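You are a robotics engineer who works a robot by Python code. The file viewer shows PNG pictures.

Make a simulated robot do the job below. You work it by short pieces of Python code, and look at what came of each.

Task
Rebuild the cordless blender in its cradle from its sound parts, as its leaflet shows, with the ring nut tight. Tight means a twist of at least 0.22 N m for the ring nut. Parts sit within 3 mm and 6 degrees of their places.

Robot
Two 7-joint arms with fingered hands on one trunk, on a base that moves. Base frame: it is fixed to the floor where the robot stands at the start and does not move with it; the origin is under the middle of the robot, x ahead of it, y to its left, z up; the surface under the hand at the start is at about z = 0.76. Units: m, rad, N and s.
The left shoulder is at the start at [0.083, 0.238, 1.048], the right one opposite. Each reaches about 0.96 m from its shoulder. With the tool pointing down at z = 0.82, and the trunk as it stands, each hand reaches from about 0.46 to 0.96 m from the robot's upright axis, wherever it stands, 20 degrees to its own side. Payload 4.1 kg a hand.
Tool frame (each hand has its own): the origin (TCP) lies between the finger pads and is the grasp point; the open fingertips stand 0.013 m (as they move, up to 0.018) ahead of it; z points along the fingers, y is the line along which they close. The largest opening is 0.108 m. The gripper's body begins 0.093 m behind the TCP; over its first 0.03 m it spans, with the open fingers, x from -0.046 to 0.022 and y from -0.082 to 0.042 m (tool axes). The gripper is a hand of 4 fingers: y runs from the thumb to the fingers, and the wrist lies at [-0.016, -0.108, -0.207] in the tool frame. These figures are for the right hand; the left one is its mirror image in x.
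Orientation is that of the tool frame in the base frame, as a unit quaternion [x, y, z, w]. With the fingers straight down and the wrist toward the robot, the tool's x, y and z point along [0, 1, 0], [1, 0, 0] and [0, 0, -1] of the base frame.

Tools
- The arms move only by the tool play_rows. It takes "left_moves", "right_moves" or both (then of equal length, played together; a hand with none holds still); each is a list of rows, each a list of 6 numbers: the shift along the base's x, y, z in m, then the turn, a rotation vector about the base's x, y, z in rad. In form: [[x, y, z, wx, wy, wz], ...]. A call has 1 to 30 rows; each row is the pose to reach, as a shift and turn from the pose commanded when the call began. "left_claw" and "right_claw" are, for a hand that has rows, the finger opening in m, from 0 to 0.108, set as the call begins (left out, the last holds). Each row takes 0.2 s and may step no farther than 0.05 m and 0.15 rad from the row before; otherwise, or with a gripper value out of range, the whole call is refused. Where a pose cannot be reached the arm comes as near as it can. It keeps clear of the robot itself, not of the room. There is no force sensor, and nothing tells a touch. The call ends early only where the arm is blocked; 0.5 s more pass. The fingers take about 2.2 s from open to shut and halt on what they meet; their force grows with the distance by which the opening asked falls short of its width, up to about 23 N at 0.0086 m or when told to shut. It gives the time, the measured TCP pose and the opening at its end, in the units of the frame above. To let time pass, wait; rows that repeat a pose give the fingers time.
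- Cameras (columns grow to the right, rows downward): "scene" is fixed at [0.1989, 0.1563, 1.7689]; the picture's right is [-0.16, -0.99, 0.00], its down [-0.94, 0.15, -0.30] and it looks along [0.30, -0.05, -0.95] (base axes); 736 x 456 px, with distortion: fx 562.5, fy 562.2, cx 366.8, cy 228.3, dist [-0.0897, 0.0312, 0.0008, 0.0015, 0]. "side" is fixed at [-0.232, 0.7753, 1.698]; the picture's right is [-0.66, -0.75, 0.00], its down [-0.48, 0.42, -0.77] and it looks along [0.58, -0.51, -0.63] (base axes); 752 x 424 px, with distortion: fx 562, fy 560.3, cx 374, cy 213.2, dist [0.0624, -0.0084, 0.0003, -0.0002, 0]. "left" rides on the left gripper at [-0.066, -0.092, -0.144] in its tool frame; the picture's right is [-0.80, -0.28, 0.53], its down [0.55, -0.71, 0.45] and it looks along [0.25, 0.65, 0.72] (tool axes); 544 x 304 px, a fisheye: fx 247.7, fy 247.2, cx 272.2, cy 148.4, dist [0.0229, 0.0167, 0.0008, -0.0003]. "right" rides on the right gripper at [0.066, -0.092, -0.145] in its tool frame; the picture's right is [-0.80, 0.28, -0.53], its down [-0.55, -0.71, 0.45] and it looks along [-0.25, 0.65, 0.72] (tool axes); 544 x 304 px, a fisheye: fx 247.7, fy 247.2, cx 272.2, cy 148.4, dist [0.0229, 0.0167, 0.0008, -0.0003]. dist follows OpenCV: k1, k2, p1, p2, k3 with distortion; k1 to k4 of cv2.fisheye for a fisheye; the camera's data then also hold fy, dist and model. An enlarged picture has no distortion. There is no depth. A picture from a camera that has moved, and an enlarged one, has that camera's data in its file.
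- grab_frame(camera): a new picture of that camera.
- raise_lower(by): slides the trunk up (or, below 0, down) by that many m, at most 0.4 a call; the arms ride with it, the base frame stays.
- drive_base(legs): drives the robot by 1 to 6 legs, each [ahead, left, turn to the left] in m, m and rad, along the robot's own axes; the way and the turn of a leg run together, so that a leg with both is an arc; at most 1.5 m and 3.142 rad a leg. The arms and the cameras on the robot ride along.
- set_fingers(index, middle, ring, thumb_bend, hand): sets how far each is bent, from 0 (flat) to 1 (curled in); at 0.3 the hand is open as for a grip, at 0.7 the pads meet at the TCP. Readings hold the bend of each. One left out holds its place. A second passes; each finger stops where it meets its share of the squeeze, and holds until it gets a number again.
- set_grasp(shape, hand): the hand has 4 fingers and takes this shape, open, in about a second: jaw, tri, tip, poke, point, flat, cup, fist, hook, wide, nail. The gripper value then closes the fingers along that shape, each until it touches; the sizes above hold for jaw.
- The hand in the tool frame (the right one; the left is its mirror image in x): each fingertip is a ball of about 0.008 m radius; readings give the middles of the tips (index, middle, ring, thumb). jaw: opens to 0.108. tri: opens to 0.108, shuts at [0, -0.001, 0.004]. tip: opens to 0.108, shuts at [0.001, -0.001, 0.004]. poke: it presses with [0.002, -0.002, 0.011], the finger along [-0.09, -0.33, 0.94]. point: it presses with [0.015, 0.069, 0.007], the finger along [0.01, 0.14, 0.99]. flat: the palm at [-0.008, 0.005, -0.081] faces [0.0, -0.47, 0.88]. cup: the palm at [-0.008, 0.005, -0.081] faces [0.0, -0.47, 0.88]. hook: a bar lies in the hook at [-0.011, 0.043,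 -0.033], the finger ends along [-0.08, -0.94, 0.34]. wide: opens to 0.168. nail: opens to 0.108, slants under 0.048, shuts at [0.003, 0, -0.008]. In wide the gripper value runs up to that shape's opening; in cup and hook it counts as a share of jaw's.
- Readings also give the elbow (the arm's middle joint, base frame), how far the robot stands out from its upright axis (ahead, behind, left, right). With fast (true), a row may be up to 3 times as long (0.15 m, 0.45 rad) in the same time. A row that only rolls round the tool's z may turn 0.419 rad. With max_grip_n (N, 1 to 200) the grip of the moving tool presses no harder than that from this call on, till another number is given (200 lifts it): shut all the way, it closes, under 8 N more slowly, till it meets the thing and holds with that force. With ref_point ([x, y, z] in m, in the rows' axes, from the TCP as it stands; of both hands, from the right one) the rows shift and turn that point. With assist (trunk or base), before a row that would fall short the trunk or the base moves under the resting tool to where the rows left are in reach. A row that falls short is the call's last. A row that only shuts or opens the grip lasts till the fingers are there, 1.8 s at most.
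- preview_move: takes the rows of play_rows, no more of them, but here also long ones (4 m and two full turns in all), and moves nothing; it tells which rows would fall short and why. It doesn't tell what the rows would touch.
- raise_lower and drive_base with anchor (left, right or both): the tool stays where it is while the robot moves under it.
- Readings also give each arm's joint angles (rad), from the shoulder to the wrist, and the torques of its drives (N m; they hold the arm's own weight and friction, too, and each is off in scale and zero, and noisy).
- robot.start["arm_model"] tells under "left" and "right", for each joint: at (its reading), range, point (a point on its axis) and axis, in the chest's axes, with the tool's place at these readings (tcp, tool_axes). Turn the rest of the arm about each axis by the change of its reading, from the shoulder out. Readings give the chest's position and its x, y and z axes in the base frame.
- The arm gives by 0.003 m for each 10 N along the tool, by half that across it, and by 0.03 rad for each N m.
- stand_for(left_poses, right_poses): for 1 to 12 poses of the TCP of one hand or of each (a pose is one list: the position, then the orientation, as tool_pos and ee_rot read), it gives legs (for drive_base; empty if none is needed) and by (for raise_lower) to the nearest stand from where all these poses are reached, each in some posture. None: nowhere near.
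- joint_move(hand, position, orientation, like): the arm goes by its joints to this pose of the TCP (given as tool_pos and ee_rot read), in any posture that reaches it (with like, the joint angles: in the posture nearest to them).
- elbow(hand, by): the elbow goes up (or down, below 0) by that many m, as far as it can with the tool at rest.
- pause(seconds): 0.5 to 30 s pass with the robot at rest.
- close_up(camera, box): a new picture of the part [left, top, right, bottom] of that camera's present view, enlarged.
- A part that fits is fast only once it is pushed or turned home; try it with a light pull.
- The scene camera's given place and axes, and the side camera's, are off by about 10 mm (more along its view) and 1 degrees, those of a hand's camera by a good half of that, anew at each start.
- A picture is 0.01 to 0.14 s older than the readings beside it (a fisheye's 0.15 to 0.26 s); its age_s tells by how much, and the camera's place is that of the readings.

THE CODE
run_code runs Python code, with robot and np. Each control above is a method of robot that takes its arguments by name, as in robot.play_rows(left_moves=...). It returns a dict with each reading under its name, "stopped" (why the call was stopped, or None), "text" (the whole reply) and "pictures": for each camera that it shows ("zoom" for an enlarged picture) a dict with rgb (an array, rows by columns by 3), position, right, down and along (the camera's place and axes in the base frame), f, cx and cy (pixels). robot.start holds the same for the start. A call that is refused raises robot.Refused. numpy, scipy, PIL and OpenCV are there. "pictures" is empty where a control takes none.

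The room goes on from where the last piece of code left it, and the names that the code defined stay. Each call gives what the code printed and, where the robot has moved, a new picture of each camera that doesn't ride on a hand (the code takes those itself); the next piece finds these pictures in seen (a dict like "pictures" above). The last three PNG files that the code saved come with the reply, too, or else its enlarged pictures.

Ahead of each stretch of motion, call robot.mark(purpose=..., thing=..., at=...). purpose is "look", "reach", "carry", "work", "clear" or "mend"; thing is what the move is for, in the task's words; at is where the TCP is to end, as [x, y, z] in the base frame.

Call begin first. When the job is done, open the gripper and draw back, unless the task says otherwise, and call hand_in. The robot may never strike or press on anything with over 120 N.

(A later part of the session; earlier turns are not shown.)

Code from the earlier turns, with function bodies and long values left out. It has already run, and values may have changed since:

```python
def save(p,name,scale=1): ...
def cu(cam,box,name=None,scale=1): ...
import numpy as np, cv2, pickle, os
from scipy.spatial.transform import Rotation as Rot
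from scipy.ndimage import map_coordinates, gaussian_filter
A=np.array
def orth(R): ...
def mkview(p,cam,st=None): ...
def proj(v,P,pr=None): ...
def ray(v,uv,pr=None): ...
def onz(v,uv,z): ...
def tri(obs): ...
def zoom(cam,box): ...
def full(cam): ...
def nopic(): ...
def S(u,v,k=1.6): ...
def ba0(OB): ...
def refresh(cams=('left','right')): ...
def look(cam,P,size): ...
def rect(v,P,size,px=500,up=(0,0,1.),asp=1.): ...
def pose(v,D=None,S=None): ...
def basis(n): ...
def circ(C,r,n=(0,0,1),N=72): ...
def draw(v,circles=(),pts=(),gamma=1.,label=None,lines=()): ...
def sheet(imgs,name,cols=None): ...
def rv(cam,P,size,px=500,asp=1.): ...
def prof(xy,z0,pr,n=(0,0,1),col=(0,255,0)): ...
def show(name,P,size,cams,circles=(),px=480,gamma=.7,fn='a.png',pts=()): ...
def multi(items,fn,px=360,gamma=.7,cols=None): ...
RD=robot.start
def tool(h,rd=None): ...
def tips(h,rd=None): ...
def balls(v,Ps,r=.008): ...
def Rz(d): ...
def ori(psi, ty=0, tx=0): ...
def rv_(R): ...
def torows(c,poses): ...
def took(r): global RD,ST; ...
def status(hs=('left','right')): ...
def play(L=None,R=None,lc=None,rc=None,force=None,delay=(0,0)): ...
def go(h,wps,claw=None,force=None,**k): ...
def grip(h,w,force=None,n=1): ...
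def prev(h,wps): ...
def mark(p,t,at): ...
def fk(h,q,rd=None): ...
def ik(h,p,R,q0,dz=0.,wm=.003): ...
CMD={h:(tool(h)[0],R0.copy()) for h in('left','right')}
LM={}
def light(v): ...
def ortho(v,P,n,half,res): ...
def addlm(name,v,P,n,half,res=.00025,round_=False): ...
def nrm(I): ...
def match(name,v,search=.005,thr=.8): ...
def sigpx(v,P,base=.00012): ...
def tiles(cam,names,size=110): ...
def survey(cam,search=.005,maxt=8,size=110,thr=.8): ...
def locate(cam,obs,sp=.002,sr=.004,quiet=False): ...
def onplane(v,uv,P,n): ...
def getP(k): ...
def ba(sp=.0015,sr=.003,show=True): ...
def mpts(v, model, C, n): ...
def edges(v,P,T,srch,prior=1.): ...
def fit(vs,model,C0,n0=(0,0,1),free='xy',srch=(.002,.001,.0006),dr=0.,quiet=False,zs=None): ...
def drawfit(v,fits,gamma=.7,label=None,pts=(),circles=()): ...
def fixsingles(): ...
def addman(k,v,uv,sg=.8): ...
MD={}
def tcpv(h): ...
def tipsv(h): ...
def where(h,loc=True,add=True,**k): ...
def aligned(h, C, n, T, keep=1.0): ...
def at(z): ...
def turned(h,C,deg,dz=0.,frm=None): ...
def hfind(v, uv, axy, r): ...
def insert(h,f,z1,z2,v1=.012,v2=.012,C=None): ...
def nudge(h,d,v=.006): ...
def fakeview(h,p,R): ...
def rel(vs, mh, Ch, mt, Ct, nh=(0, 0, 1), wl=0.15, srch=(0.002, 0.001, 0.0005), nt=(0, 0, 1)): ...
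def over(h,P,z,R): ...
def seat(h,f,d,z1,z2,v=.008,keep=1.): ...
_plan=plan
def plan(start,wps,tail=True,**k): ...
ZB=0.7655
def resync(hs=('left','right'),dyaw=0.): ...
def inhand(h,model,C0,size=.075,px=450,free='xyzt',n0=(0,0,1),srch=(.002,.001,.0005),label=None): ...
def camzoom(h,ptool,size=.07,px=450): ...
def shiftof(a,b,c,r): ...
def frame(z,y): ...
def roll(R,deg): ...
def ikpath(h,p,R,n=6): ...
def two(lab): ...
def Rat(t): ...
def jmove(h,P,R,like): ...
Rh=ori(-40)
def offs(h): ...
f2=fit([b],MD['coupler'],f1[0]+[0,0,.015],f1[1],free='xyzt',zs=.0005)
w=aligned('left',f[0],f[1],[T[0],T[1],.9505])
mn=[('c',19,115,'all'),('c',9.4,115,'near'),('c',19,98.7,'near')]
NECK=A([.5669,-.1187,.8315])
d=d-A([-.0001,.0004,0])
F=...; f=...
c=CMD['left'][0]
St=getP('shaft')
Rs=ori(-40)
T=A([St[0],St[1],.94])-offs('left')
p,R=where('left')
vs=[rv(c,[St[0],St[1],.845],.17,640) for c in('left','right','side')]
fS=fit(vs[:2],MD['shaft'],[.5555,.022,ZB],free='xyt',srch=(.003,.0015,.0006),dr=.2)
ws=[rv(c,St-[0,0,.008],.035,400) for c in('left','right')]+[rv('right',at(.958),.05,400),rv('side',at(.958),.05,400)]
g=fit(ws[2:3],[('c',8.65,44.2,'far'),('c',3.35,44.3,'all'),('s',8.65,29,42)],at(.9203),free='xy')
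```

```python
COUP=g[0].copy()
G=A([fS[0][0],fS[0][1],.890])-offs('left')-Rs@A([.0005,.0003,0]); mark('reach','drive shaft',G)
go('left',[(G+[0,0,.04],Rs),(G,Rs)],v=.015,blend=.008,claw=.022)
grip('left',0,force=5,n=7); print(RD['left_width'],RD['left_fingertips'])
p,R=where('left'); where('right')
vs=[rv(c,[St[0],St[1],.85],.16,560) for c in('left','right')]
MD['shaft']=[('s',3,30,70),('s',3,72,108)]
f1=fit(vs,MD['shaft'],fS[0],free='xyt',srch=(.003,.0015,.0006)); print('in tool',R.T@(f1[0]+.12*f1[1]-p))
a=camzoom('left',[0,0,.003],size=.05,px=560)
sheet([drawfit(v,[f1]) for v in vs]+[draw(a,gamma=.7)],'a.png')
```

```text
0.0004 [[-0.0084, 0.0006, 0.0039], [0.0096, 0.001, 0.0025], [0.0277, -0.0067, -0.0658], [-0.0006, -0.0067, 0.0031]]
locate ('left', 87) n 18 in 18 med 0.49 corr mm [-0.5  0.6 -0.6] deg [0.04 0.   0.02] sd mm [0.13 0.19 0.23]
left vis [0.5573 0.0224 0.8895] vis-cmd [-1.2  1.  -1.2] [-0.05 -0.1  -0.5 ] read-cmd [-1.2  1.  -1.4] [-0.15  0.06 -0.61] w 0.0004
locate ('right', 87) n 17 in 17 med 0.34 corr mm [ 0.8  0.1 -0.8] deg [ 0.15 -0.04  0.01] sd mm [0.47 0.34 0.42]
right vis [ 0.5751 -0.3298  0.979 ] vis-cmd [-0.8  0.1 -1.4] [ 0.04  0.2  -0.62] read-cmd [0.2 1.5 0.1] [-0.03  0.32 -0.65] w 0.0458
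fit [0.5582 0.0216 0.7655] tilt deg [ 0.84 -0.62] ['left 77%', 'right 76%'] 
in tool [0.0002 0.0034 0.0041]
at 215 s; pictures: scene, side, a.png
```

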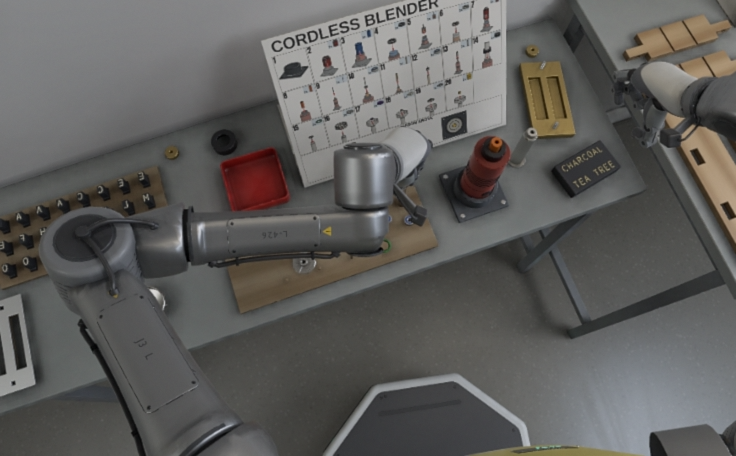

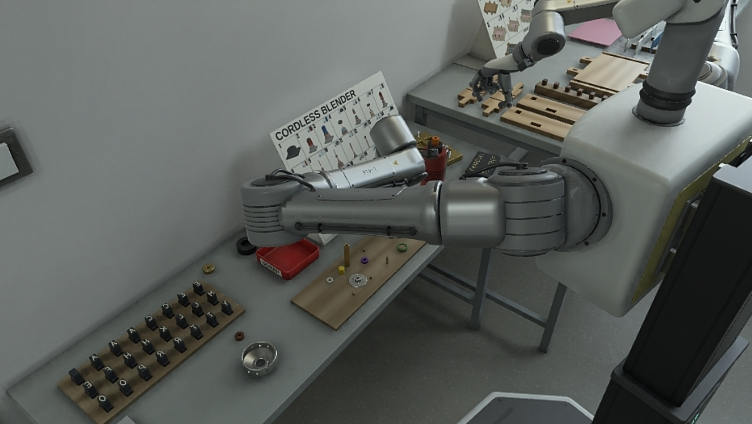

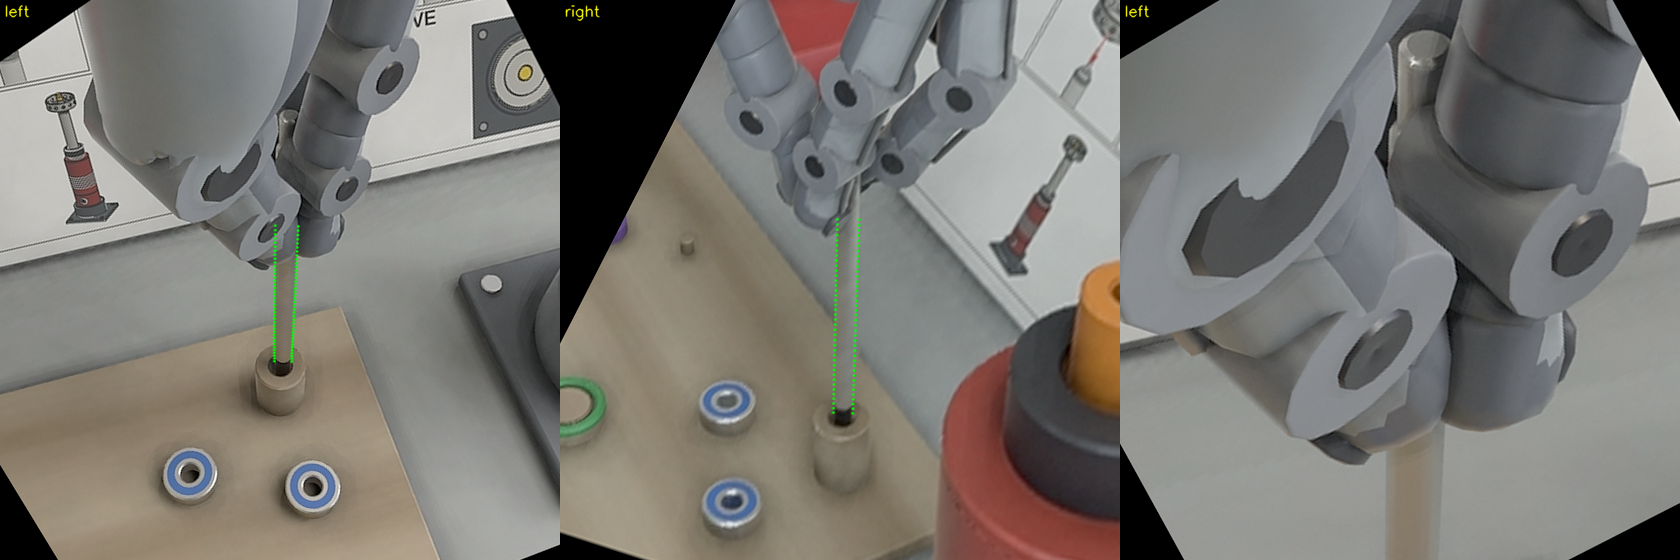

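```python
mark('mend','drive shaft',CMD['left'][0])
took(robot.set_grasp(shape='tip',hand='left')); print(RD['left_width'],RD['left_fingertips'])
grip('left',.016,n=9); print(RD['left_width'],RD['left_fingertips'])
p,R=where('left'); where('right')
vs=[rv(c,[St[0],St[1],.85],.16,560) for c in('left','right')]
f1=fit(vs,MD['shaft'],fS[0],free='xyt',srch=(.003,.0015,.0006)); print('in tool',R.T@(f1[0]+.12*f1[1]-p))
a=camzoom('left',[0,0,.003],size=.05,px=560); b=rv('right',p,.06,560)
T=tipsv('left')[[0,3]]
sheet([drawfit(vs[0],[f1]),draw(a,balls(a,T),gamma=.7),draw(b,balls(b,T),gamma=.7)],'a.png')
```

```text
0.1061 [[-0.0006, 0.0585, 0.0041], [0.0096, -0.005, -0.0486], [0.027, -0.0083, -0.0597], [0.0068, -0.0588, 0.0024]]
0.0166 [[-0.0007, 0.0148, 0.0043], [0.0084, -0.0035, -0.0509], [0.027, -0.0083, -0.0597], [0.0002, -0.0151, 0.0034]]
locate ('left', 89) n 17 in 17 med 0.57 corr mm [-0.3  0.6 -0.4] deg [0.07 0.02 0.03] sd mm [0.14 0.19 0.24]
left vis [0.5573 0.0224 0.8897] vis-cmd [-1.2  0.9 -1. ] [-0.06 -0.07 -0.5 ] read-cmd [-1.2  0.8 -1.3] [-0.15  0.06 -0.61] w 0.0166
locate ('right', 89) n 17 in 17 med 0.34 corr mm [ 0.8  0.  -0.8] deg [ 0.15 -0.04  0.02] sd mm [0.47 0.34 0.42]
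right vis [ 0.5752 -0.3299  0.979 ] vis-cmd [-0.7  0.  -1.4] [ 0.05  0.2  -0.62] read-cmd [0.1 1.5 0.1] [-0.03  0.32 -0.65] w 0.0458
fit [0.5576 0.0224 0.7655] tilt deg [2.86 1.43] ['left 70%', 'right 85%'] 
in tool [0.0064 0.0028 0.0044]
at 220 s; pictures: scene, side, a.png
```

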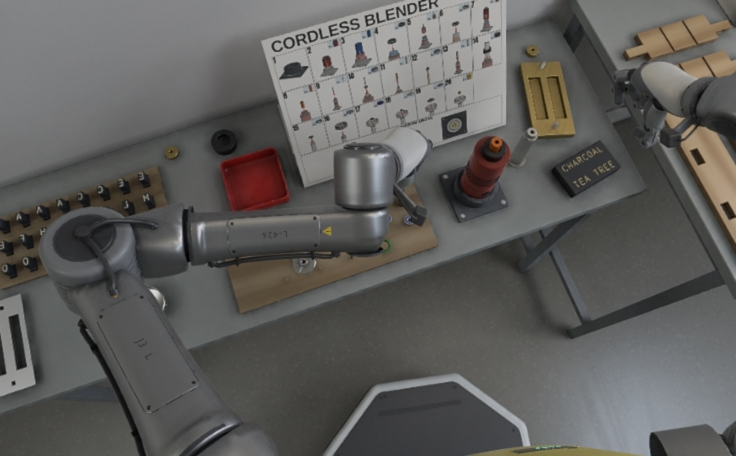

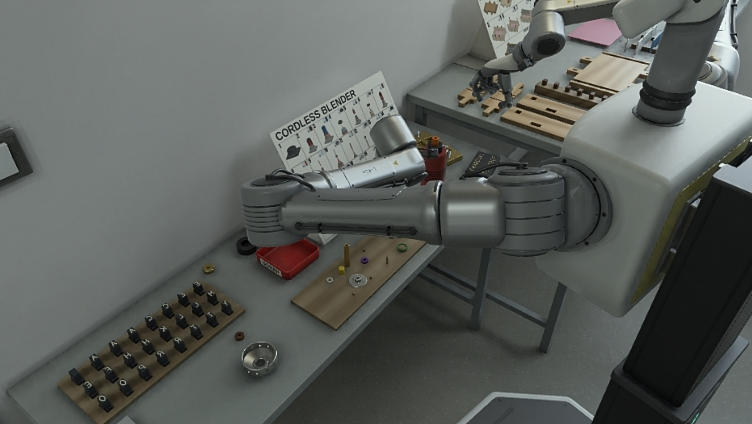

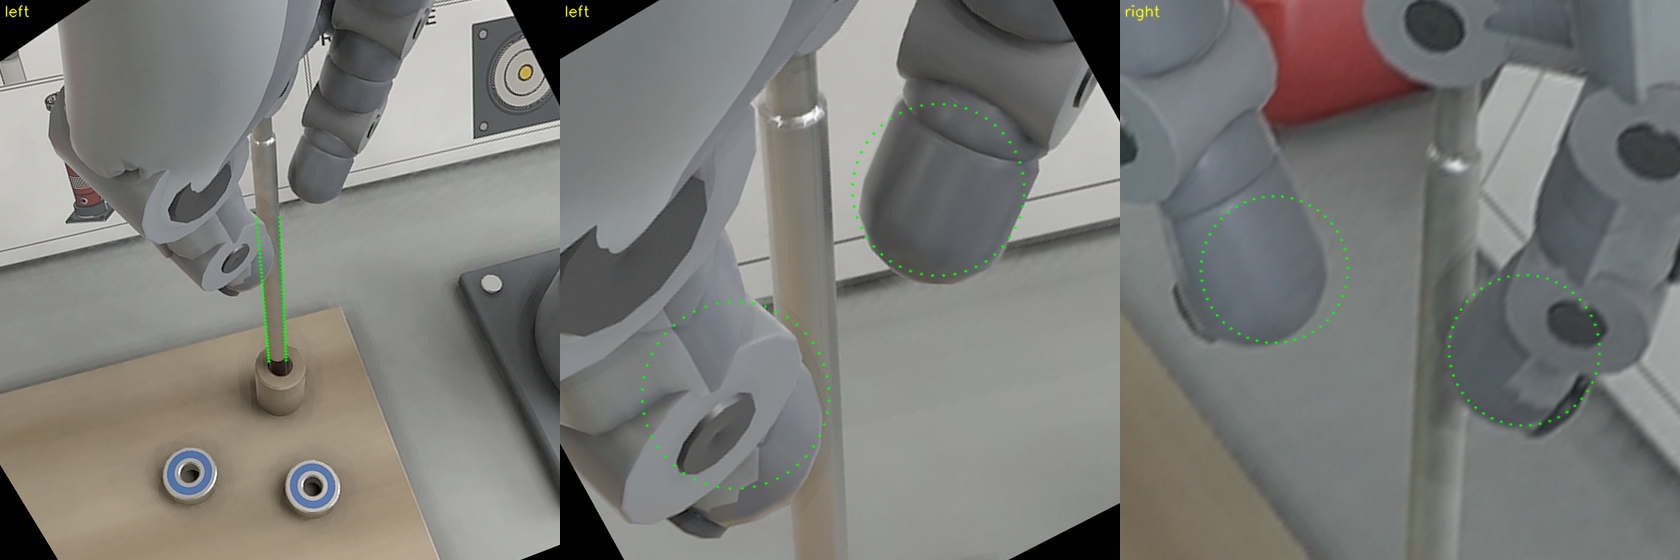

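```python
X=f1[0]+.12*f1[1]; sh=X-(p+R@A([-.0005,-.0008,.004])); sh[2]=0; mark('reach','drive shaft',CMD['left'][0]+sh)
nudge('left',sh,v=.004)
grip('left',0,force=5,n=5); print(RD['left_width'],RD['left_fingertips'])
p,R=where('left'); where('right')
vs=[rv(c,[St[0],St[1],.85],.16,560) for c in('left','right')]
f1=fit(vs,MD['shaft'],f1[0],f1[1],free='xyt',srch=(.003,.0015,.0006)); X=f1[0]+.12*f1[1]; print('in tool',R.T@(X-p))
a=camzoom('left',[0,0,.003],size=.05,px=560); b=rv('right',p,.06,560)
sheet([drawfit(vs[0],[f1]),draw(a,gamma=.7),draw(b,gamma=.7)],'a.png')
```

```text
0.0004 [[-0.0008, 0.0069, 0.005], [0.0092, -0.003, -0.0609], [0.0267, -0.0054, -0.0692], [-0.0011, -0.0104, 0.0028]]
locate ('left', 91) n 18 in 18 med 0.75 corr mm [ 1.1  0.1 -0.1] deg [ 0.04 -0.11  0.02] sd mm [0.12 0.2  0.18]
left vis [0.5647 0.0252 0.89  ] vis-cmd [-1.   0.9 -0.7] [-0.1  -0.14 -0.54] read-cmd [-1.6  1.   0.9] [-0.15  0.06 -0.61] w 0.0004
locate ('right', 91) n 17 in 17 med 0.34 corr mm [ 0.9  0.2 -0.7] deg [ 0.12 -0.02  0.01] sd mm [0.47 0.33 0.42]
right vis [ 0.5752 -0.3298  0.9791] vis-cmd [-0.7  0.1 -1.3] [ 0.02  0.22 -0.62] read-cmd [0.1 1.5 0.2] [-0.03  0.32 -0.65] w 0.0458
fit [0.5575 0.0223 0.7655] tilt deg [2.75 1.91] ['left 80%', 'right 80%'] 
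in tool [-0.0001 -0.0018  0.0047]
at 223 s; pictures: scene, side, a.png
```

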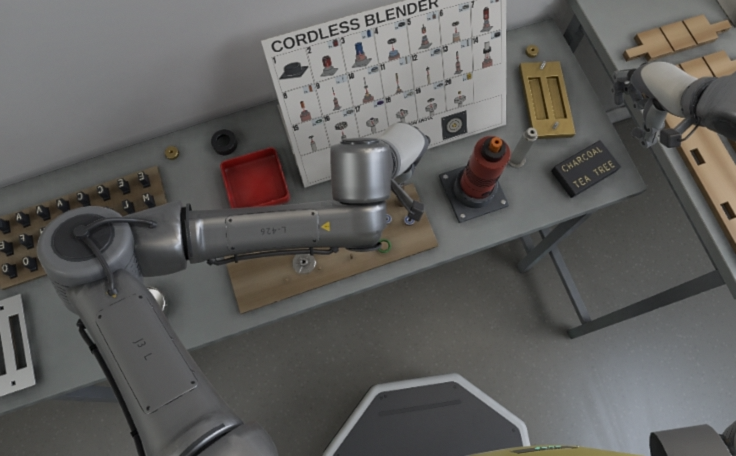

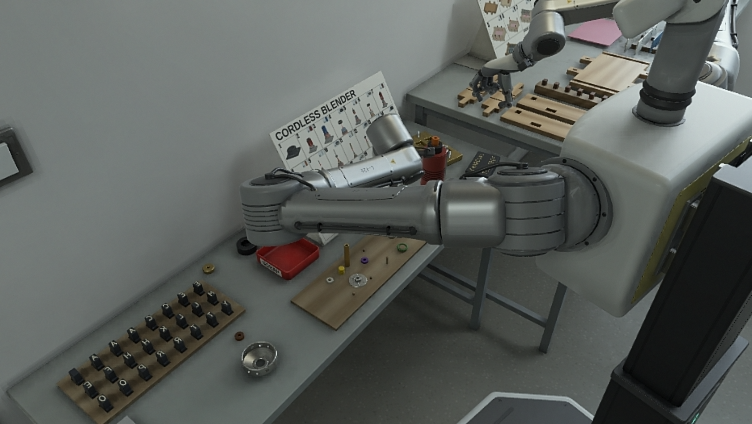

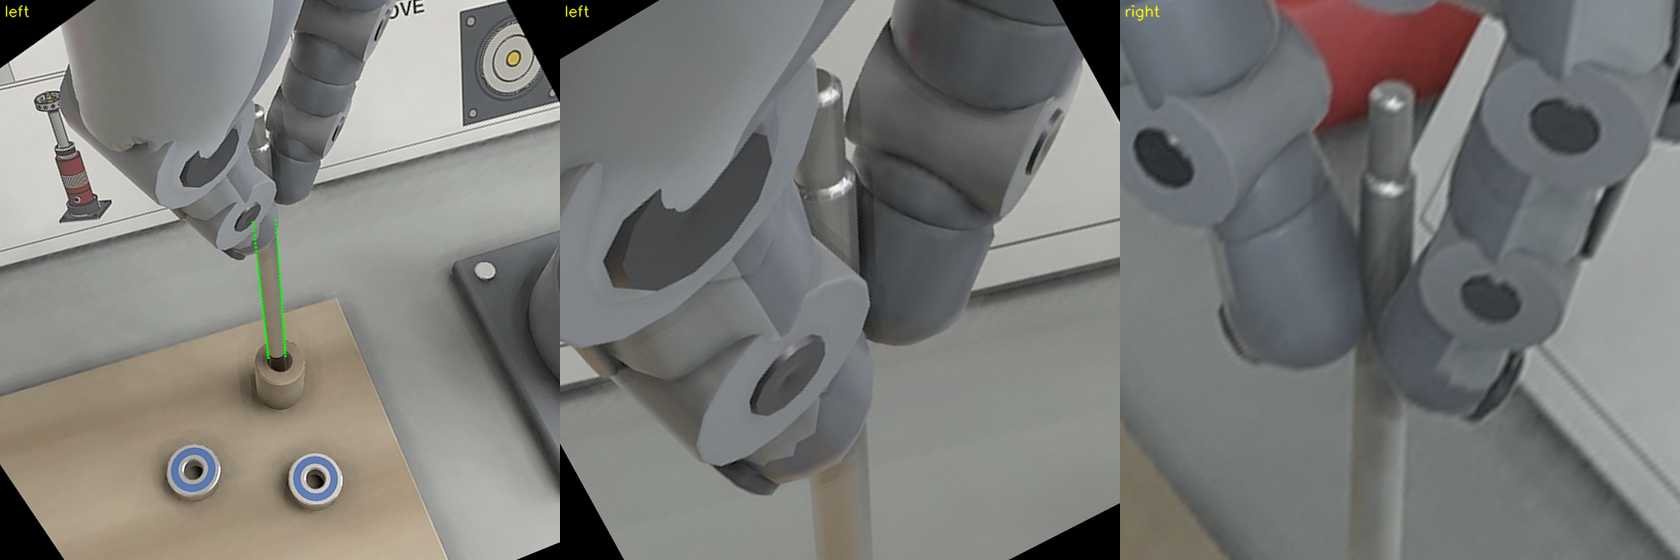

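```python
w=aligned('left',f1[0],f1[1],[.5584,.0223,ZB+.001]); mark('carry','drive shaft',w[0]+[0,0,.034])
go('left',[w,(w[0]+[0,0,.034],w[1])],v=.008,w=.04,blend=.004); print(RD['left_width'],RD['left_fingertips'])
p,R=where('left'); where('right')
vs=[rv(c,[St[0],St[1],.86],.17,600) for c in('left','right')]
MD['shaft']=[('s',3,30,70),('s',3,72,108),('s',3,4,28)]
f2=fit(vs,MD['shaft'],[.5584,.0223,ZB+.035],free='xyt',srch=(.003,.0015,.0006)); X=f2[0]+.12*f2[1]; print('in tool',R.T@(X-p),np.degrees(R.T@f2[1])[:2])
b=camzoom('left',[0,0,.003],size=.05,px=560); print(shiftof(a,b,(268,175),34))
sheet([drawfit(v,[f2],pts=[f2[0]]) for v in vs]+[draw(b,gamma=.7)],'a.png')
```

```text
0.0025 [[-0.0017, 0.0073, 0.0039], [0.0088, -0.0032, -0.0617], [0.0273, -0.0055, -0.0694], [-0.0014, -0.0107, 0.0025]]
locate ('left', 92) n 18 in 18 med 0.52 corr mm [ 1.6 -1.4 -1.6] deg [ 0.1  -0.15  0.07] sd mm [0.16 0.19 0.2 ]
left vis [0.5597 0.0203 0.9246] vis-cmd [-0.8  0.2 -1.3] [ 0.12 -0.12 -0.41] read-cmd [-0.9 -0.2 -0.6] [ 0.08 -0.11 -0.56] w 0.0025
locate ('right', 92) n 17 in 17 med 0.34 corr mm [ 0.9  0.  -0.8] deg [ 0.13 -0.04  0.01] sd mm [0.48 0.33 0.42]
right vis [ 0.5751 -0.3298  0.9791] vis-cmd [-0.8  0.1 -1.3] [ 0.02  0.21 -0.63] read-cmd [0.1 1.5 0.1] [-0.03  0.32 -0.65] w 0.0458
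fit [0.5559 0.0249 0.8005] tilt deg [ 1.27 -1.49] ['left 82%', 'right 70%'] 
in tool [ 0.0002 -0.0019  0.0042] [3.0867 2.8301]
(array([ 2.48, -2.95]), 0.87)
at 226 s; pictures: scene, side, a.png
```

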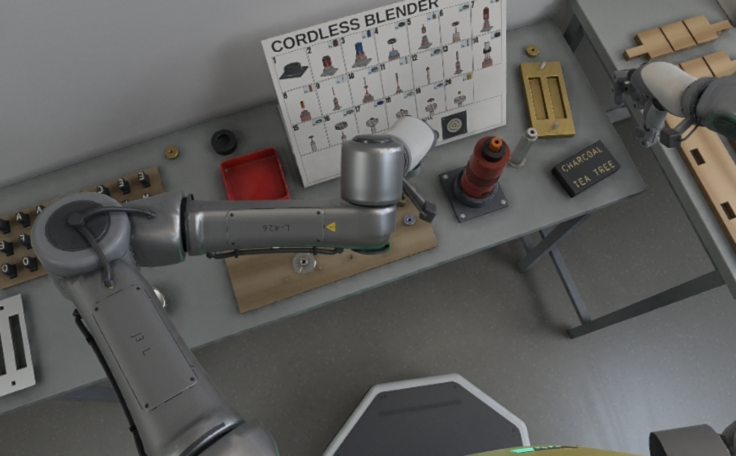

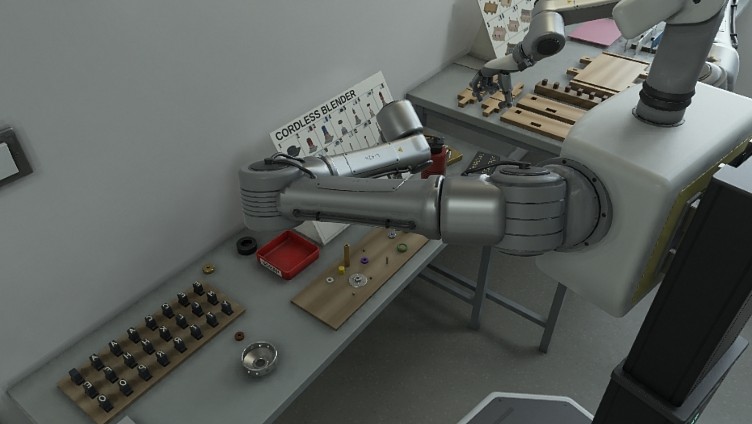

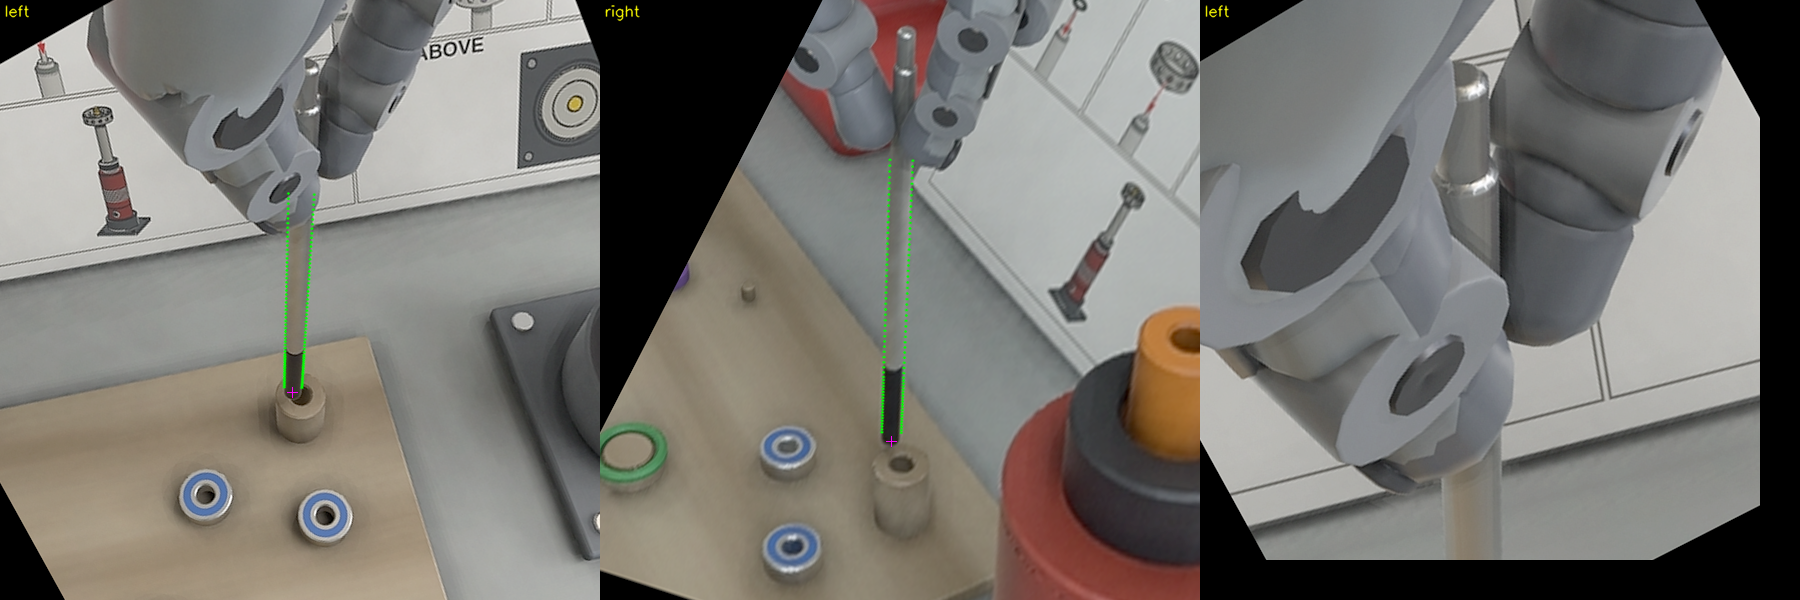

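```python
AXY=COUP[:2].copy(); c=CMD['left'][0]
w=aligned('left',f2[0],f2[1],at(.975)); mark('carry','drive shaft',w[0])
go('left',[(c+[0,-.01,.15],w[1]),(w[0]+[0,.03,.015],w[1]),(w[0]+[0,0,.012],w[1]),w],v=.025,blend=.04,endslow=3.); print(RD['left_width'],RD['left_fingertips'])
p,R=where('left'); where('right')
vs=[rv(c,at(1.02),.16,600) for c in('left','right')]
f=fit(vs,MD['shaft'],at(.975),free='xyt',srch=(.004,.002,.0006)); X=f[0]+.12*f[1]; print('in tool',R.T@(X-p),np.degrees(R.T@f[1])[:2])
us=[rv(c,at(.972),.05,400) for c in('left','right')]
mcp=[('c',8.65,44.2,'far'),('c',3.35,44.3,'near'),('s',8.65,29,42),('c',8.65,44.2,'near')]
d,F=rel(us,[('s',3,2,22),('c',3,.7,'near')],f[0],mcp,COUP,nh=f[1],srch=(.001,.0005))
sheet([drawfit(v,[f]) for v in vs],'a.png'); sheet([drawfit(v,x) for v,x in zip(us,F)],'b.png')
```

```text
0.0019 [[-0.0019, 0.0078, 0.0046], [0.0094, -0.0043, -0.0578], [0.0269, -0.0062, -0.0659], [-0.0008, -0.0102, 0.0037]]
locate ('left', 93) n 14 in 14 med 0.26 corr mm [-0.1 -0.5  3.1] deg [ 0.09 -0.12  0.06] sd mm [0.81 0.61 0.37]
left vis [ 0.5678 -0.1187  1.1026] vis-cmd [-1.2  0.9  2. ] [-0.06 -0.12 -0.4 ] read-cmd [-2.   0.2 -1.3] [-0.15 -0.03 -0.47] w 0.0019
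locate ('right', 93) n 19 in 19 med 0.26 corr mm [ 0.6 -0.1 -0.8] deg [ 0.13 -0.05 -0.  ] sd mm [0.36 0.29 0.33]
right vis [ 0.5751 -0.3299  0.9791] vis-cmd [-0.8  0.  -1.3] [ 0.02  0.19 -0.62] read-cmd [0.3 1.6 0.2] [-0.03  0.32 -0.65] w 0.0458
fit [ 0.5634 -0.1223  0.975 ] tilt deg [2.91 2.27] ['left 64%', 'right 28%'] 
in tool [0.0016 0.0002 0.008 ] [6.5304 3.6822]
left held [ 0.5631 -0.123   0.975 ] 44% target [ 0.567  -0.1179  0.9203] 98% side 5.40 along -3.59 mm
right held [ 0.5624 -0.1235  0.975 ] 26% target [ 0.5673 -0.1181  0.9203] 97% side -1.30 along -7.15 mm
offset mm [-4.65 -5.1 ]
at 229 s; pictures: scene, side, a.png, b.png
```

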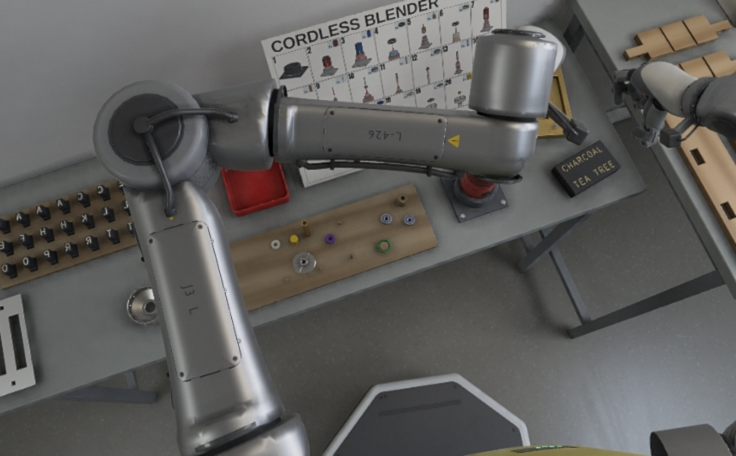

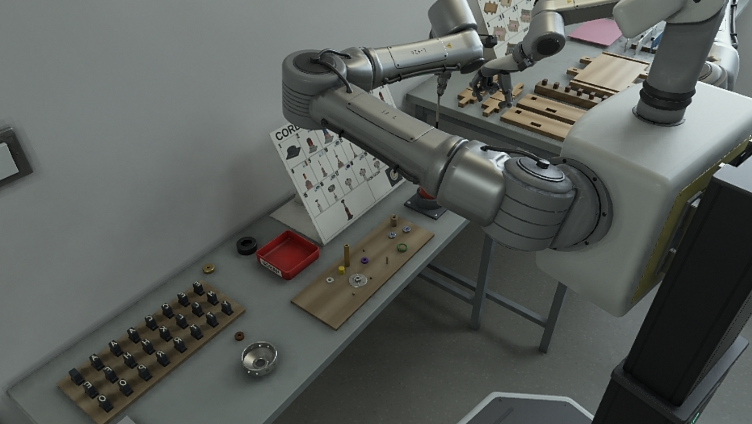

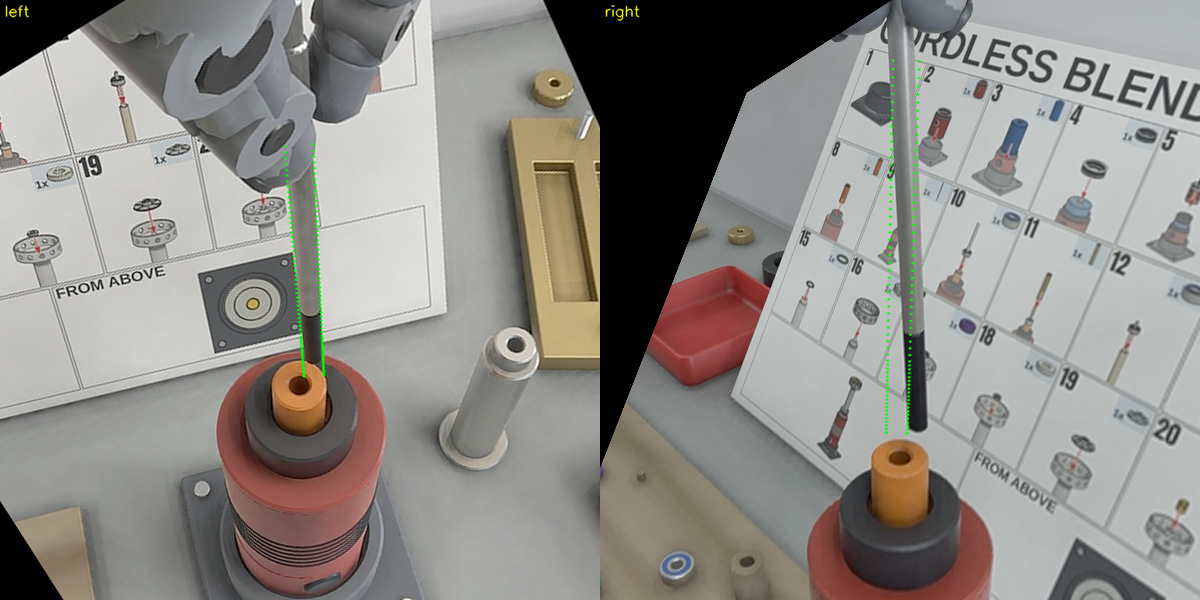

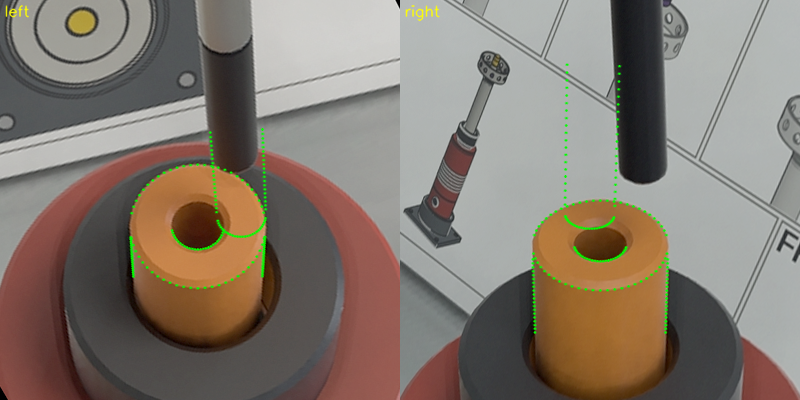

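```python
Bm,e=tri([(us[0],(232,156)),(us[1],(242,173))]); print(Bm,e)
took(robot.pause(seconds=.5)); print(RD['left_width'],RD['left_fingertips'])
p,R=where('left'); where('right')
def shaftfit(Bm,p,R):
    top=p+R@A([0,-.0018,.004]); n=(top-Bm)/np.linalg.norm(top-Bm); Bm=top-.1203*n
    vs=[rv(c,Bm+.045*n,.15,600) for c in('left','right')]
    f=fit(vs,MD['shaft'],Bm,n,free='xyt',srch=(.0018,.001,.0006)); print('in tool',R.T@(f[0]+.12*f[1]-p),np.degrees(R.T@f[1])[:2]); return f,vs
f,vs=shaftfit(Bm,p,R)
us=[rv(c,at(.972),.05,400) for c in('left','right')]
d,F=rel(us,[('s',3,2,22),('c',3,.7,'near')],f[0],mcp,COUP,nh=f[1],srch=(.001,.0005))
sheet([drawfit(v,[f]) for v in vs],'a.png'); sheet([drawfit(v,x) for v,x in zip(us,F)],'b.png')
```

```text
[ 0.5704 -0.1224  0.9777] [0.00022540808509960525, 0.00022540808509994575]
0.0019 [[-0.0019, 0.0078, 0.0046], [0.0094, -0.0043, -0.0578], [0.0269, -0.0062, -0.0659], [-0.0008, -0.0102, 0.0037]]
locate ('left', 94) n 15 in 15 med 0.33 corr mm [-0.2 -0.8 -0.2] deg [ 0.05 -0.17  0.06] sd mm [0.81 0.59 0.37]
left vis [ 0.5677 -0.1193  1.0993] vis-cmd [-1.3  0.4 -1.3] [-0.12 -0.2  -0.42] read-cmd [-2.1  0.1 -1.2] [-0.15 -0.03 -0.47] w 0.0019
locate ('right', 94) n 16 in 16 med 0.31 corr mm [ 0.7  0.  -0.8] deg [ 0.16 -0.06  0.02] sd mm [0.48 0.36 0.43]
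right vis [ 0.5751 -0.3299  0.979 ] vis-cmd [-0.8 -0.  -1.4] [ 0.05  0.19 -0.61] read-cmd [0.2 1.4 0.1] [-0.03  0.32 -0.65] w 0.0458
fit [ 0.5699 -0.123   0.9751] tilt deg [-1.13  2.46] ['left 72%', 'right 81%'] 
in tool [ 0.0007 -0.0013  0.0044] [4.0832 0.5835]
left held [ 0.5697 -0.123   0.9751] 89% target [ 0.5669 -0.1179  0.9203] 96% side 4.98 along 3.12 mm
right held [ 0.57   -0.1229  0.9751] 100% target [ 0.5673 -0.1182  0.9203] 96% side 4.72 along -2.60 mm
offset mm [ 2.41 -5.13]
at 230 s; pictures: scene, side, a.png, b.png
```

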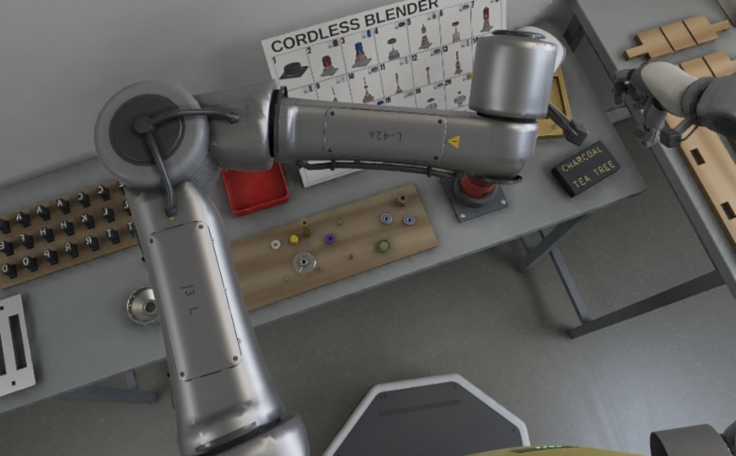

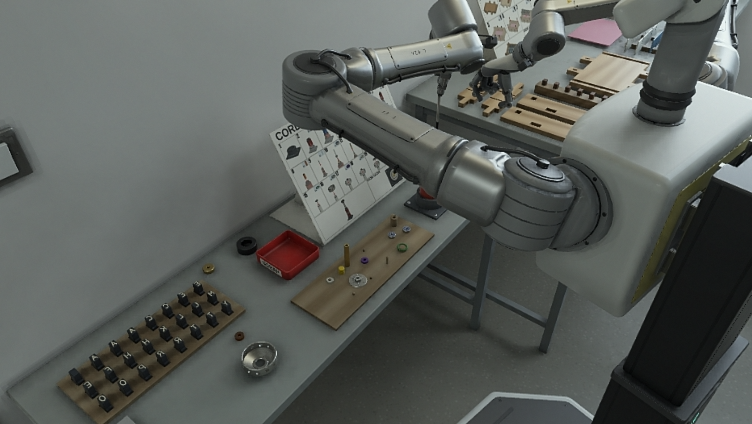

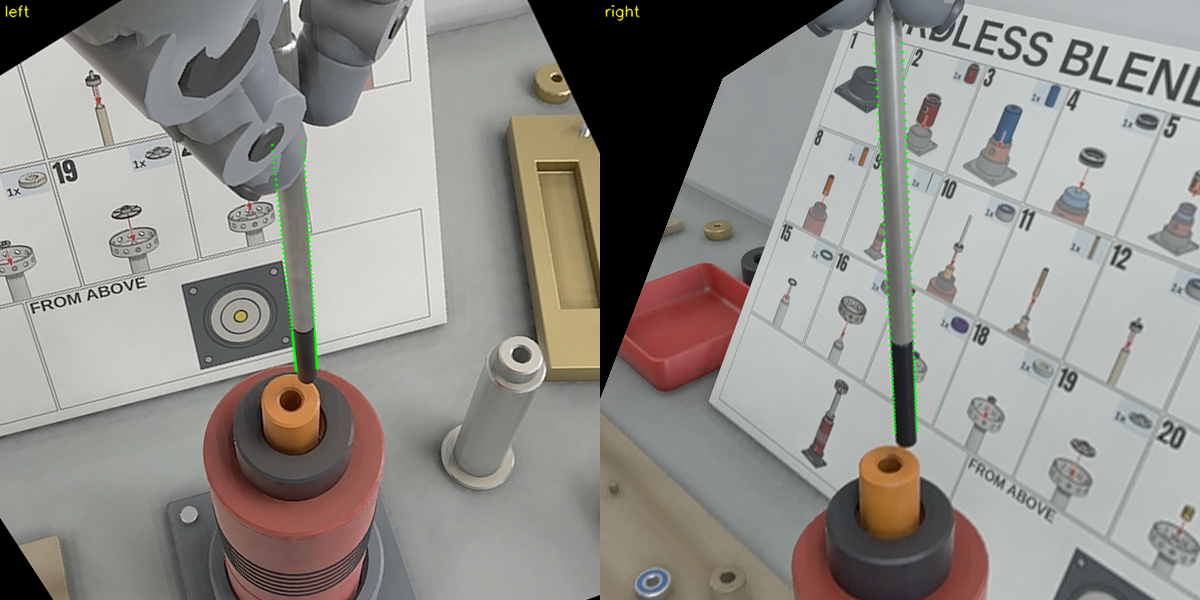

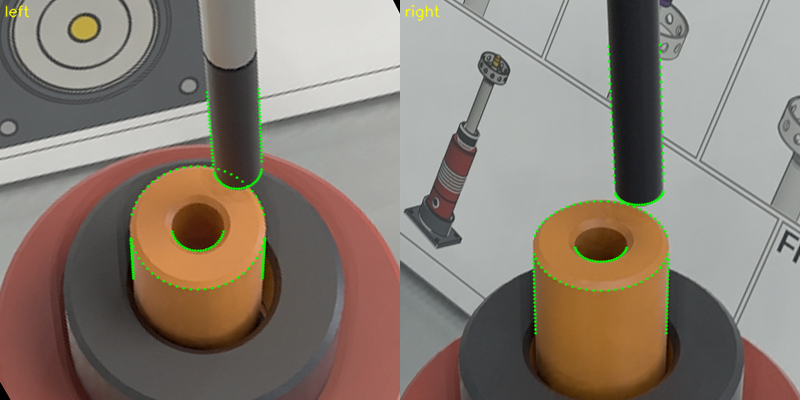

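```python
def plan(start,wps,tail=True,**k):
    x=_plan(start,wps,**k)
    if tail:
        a=x[-2] if len(x)>1 else start; b=x[-1]; L=np.linalg.norm(b[0]-a[0])+.2*np.linalg.norm(rv_(b[1]@a[1].T))
        mid=lambda s:(a[0]+s*(b[0]-a[0]),Rot.from_rotvec(s*rv_(b[1]@a[1].T)).as_matrix()@a[1])
        if L>.0008: x=x[:-1]+[mid(1-.0003/L),mid(1-.0001/L),b]
        else: x=x+[b]
    return x
T=f[0]-d; w=aligned('left',f[0],f[1],[T[0],T[1],.9685]); mark('carry','drive shaft',w[0])
go('left',[w],v=.006,w=.04); print(RD['left_width'],RD['left_fingertips'])
p,R=where('left'); where('right'); f,vs=shaftfit(at(.9685),p,R)
us=[rv(c,at(.972),.05,400) for c in('left','right')]
d,F=rel(us,[('s',3,2,22),('c',3,.7,'near')],f[0],mcp,COUP,nh=f[1],srch=(.001,.0005))
sheet([drawfit(v,x) for v,x in zip(us,F)],'b.png')
```

```text
0.0021 [[-0.0014, 0.0079, 0.0047], [0.0094, -0.0043, -0.0578], [0.0269, -0.0062, -0.0659], [-0.0009, -0.01, 0.0031]]
locate ('left', 95) n 13 in 13 med 0.29 corr mm [-0.4 -1.4 -0.8] deg [0.09 0.04 0.22] sd mm [0.76 0.59 0.36]
left vis [ 0.569  -0.1201  1.0931] vis-cmd [-0.1 -0.1 -1. ] [-0.11 -0.35 -0.37] read-cmd [-0.6  0.5  0.3] [-0.24 -0.29 -0.54] w 0.0021
locate ('right', 95) n 18 in 18 med 0.32 corr mm [ 1.  -0.1 -0.8] deg [ 0.13 -0.03  0.  ] sd mm [0.41 0.33 0.38]
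right vis [ 0.5752 -0.33    0.979 ] vis-cmd [-0.7 -0.1 -1.4] [ 0.02  0.21 -0.63] read-cmd [0.1 1.5 0.2] [-0.03  0.32 -0.65] w 0.0458
fit [ 0.5662 -0.1201  0.9687] tilt deg [1.14 1.95] ['left 32%', 'right 30%'] 
in tool [ 0.0025 -0.003   0.0046] [6.4257 0.3116]
left held [ 0.566  -0.1196  0.9687] 37% target [ 0.5672 -0.1181  0.9203] 88% side 1.55 along -1.21 mm
right held [ 0.5665 -0.1202  0.9687] 49% target [ 0.5674 -0.118   0.9203] 95% side 0.40 along -2.34 mm
offset mm [-0.53 -1.57]
at 231 s; pictures: scene, side, b.png
```

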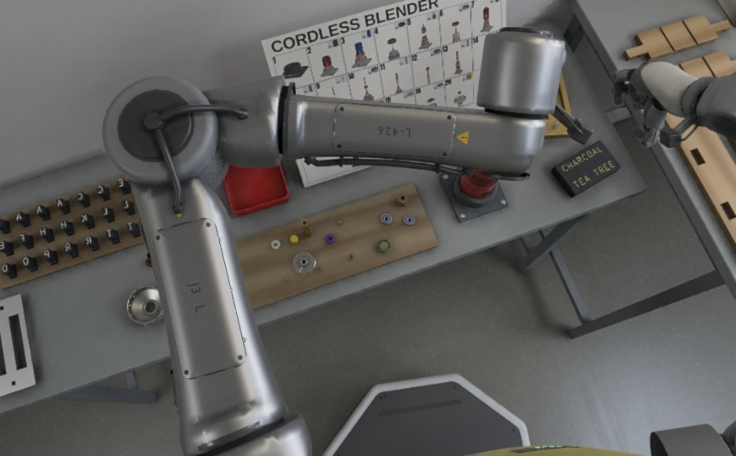

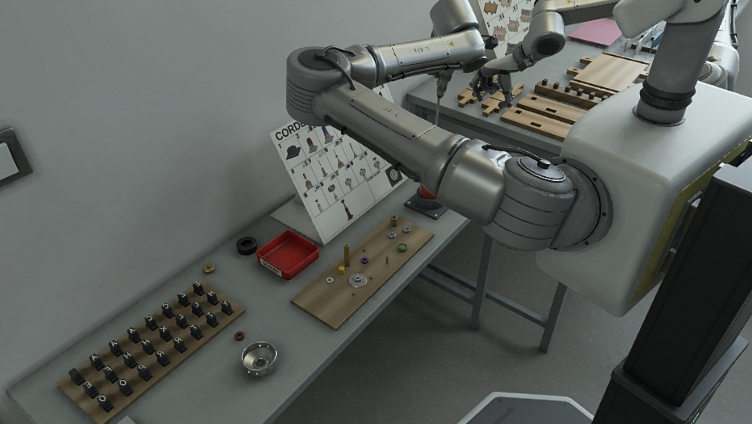

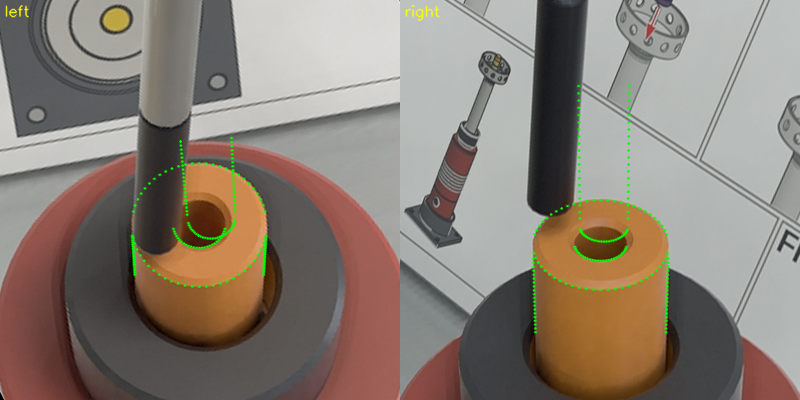

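```python
def foot(p,R,guess=None):
    # search the foot's place: best edge support of the rod hanging from the pinch
    top=p+R@A([0,-.0018,.004]); vs=[rv(c,at(top[2]-.085),.13,600) for c in('left','right')]; best=(-1,None)
    for v in vs: v['g']=cv2.GaussianBlur(np.sqrt(v['rgb'].astype(np.float32)),(0,0),1.); g=v['g'].sum(2); v['gx']=np.abs(cv2.Sobel(g,cv2.CV_32F,1,0))
    for dx in np.arange(-.012,.0121,.0005):
        for dy in np.arange(-.012,.0121,.0005):
            B=A([AXY[0]+dx,AXY[1]+dy,top[2]-.12]); n=(top-B)/np.linalg.norm(top-B); s=1
            for v in vs:
                U=proj(v,mpts(v,[('s',3,3,60)],B,n)[0]); q=map_coordinates(v['gx'],[U[:,1],U[:,0]],order=1); s*=np.minimum(q,25)[:20].mean()*np.minimum(q,25)[20:].mean()
            if s>best[0]: best=(s,B)
    return best[1]
def meas():
    p,R=where('left'); where('right'); f,vs=shaftfit(foot(p,R),p,R)
    us=[rv(c,at(.972),.05,400) for c in('left','right')]
    d,F=rel(us,[('s',3,2,22),('c',3,.7,'near')],f[0],mcp,COUP,nh=f[1],srch=(.001,.0005)); return f,d,[drawfit(v,x) for v,x in zip(us,F)]
f,d,im=meas()
mark('carry','drive shaft',CMD['left'][0]-d); nudge('left',-d,v=.004); print(RD['left_width'],RD['left_fingertips'])
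f,d,im2=meas(); sheet(im+im2,'b.png')
```

```text
locate ('left', 95) n 14 in 14 med 0.25 corr mm [-0.4 -1.4 -0.8] deg [0.11 0.04 0.19] sd mm [0.72 0.55 0.34]
left vis [ 0.569  -0.1201  1.0931] vis-cmd [-0.  -0.2 -1. ] [-0.08 -0.35 -0.4 ] read-cmd [-0.6  0.5  0.3] [-0.24 -0.29 -0.54] w 0.0021
locate ('right', 95) n 20 in 20 med 0.31 corr mm [ 0.8 -0.2 -1. ] deg [ 0.16 -0.07  0.  ] sd mm [0.37 0.28 0.34]
right vis [ 0.5751 -0.33    0.9788] vis-cmd [-0.8 -0.1 -1.6] [ 0.05  0.17 -0.62] read-cmd [0.1 1.5 0.2] [-0.03  0.32 -0.65] w 0.0458
fit [ 0.5629 -0.1127  0.969 ] tilt deg [ 2.62 -2.76] ['left 64%', 'right 97%'] 
in tool [ 0.0005 -0.0015  0.0044] [3.8136 4.4751]
left held [ 0.5638 -0.1126  0.969 ] 92% target [ 0.5672 -0.118   0.9203] 91% side -5.44 along -3.50 mm
right held [ 0.563  -0.1126  0.969 ] 100% target [ 0.5672 -0.1181  0.9203] 95% side -6.45 along 2.50 mm
offset mm [-4.18  5.48]
0.0015 [[-0.0014, 0.0079, 0.0047], [0.0094, -0.0043, -0.0578], [0.0269, -0.0062, -0.0659], [-0.0009, -0.01, 0.0031]]
locate ('left', 96) n 13 in 13 med 0.52 corr mm [-0.   0.3 -0.8] deg [ 0.02 -0.08 -0.01] sd mm [0.75 0.64 0.34]
left vis [ 0.5729 -0.1246  1.0932] vis-cmd [-0.3  0.8 -0.9] [-0.22 -0.36 -0.45] read-cmd [-0.5  1.   1.1] [-0.24 -0.29 -0.54] w 0.0015
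locate ('right', 96) n 17 in 17 med 0.29 corr mm [ 0.7 -0.  -0.8] deg [ 0.15 -0.05  0.01] sd mm [0.47 0.34 0.42]
right vis [ 0.5751 -0.3299  0.979 ] vis-cmd [-0.8  0.  -1.4] [ 0.05  0.19 -0.62] read-cmd [0.2 1.4 0.2] [-0.03  0.32 -0.65] w 0.0458
fit [ 0.5661 -0.1169  0.9691] tilt deg [ 3.04 -2.83] ['left 67%', 'right 81%'] 
in tool [ 0.0007 -0.0015  0.0044] [3.94   4.9358]
left held [ 0.5666 -0.1168  0.9691] 82% target [ 0.5674 -0.1177  0.9203] 93% side -0.90 along -0.74 mm
right held [ 0.5666 -0.1162  0.9691] 100% target [ 0.5673 -0.1182  0.9203] 93% side -1.60 along 1.34 mm
offset mm [-1.28  0.9 ]
at 232 s; pictures: scene, side, b.png
```

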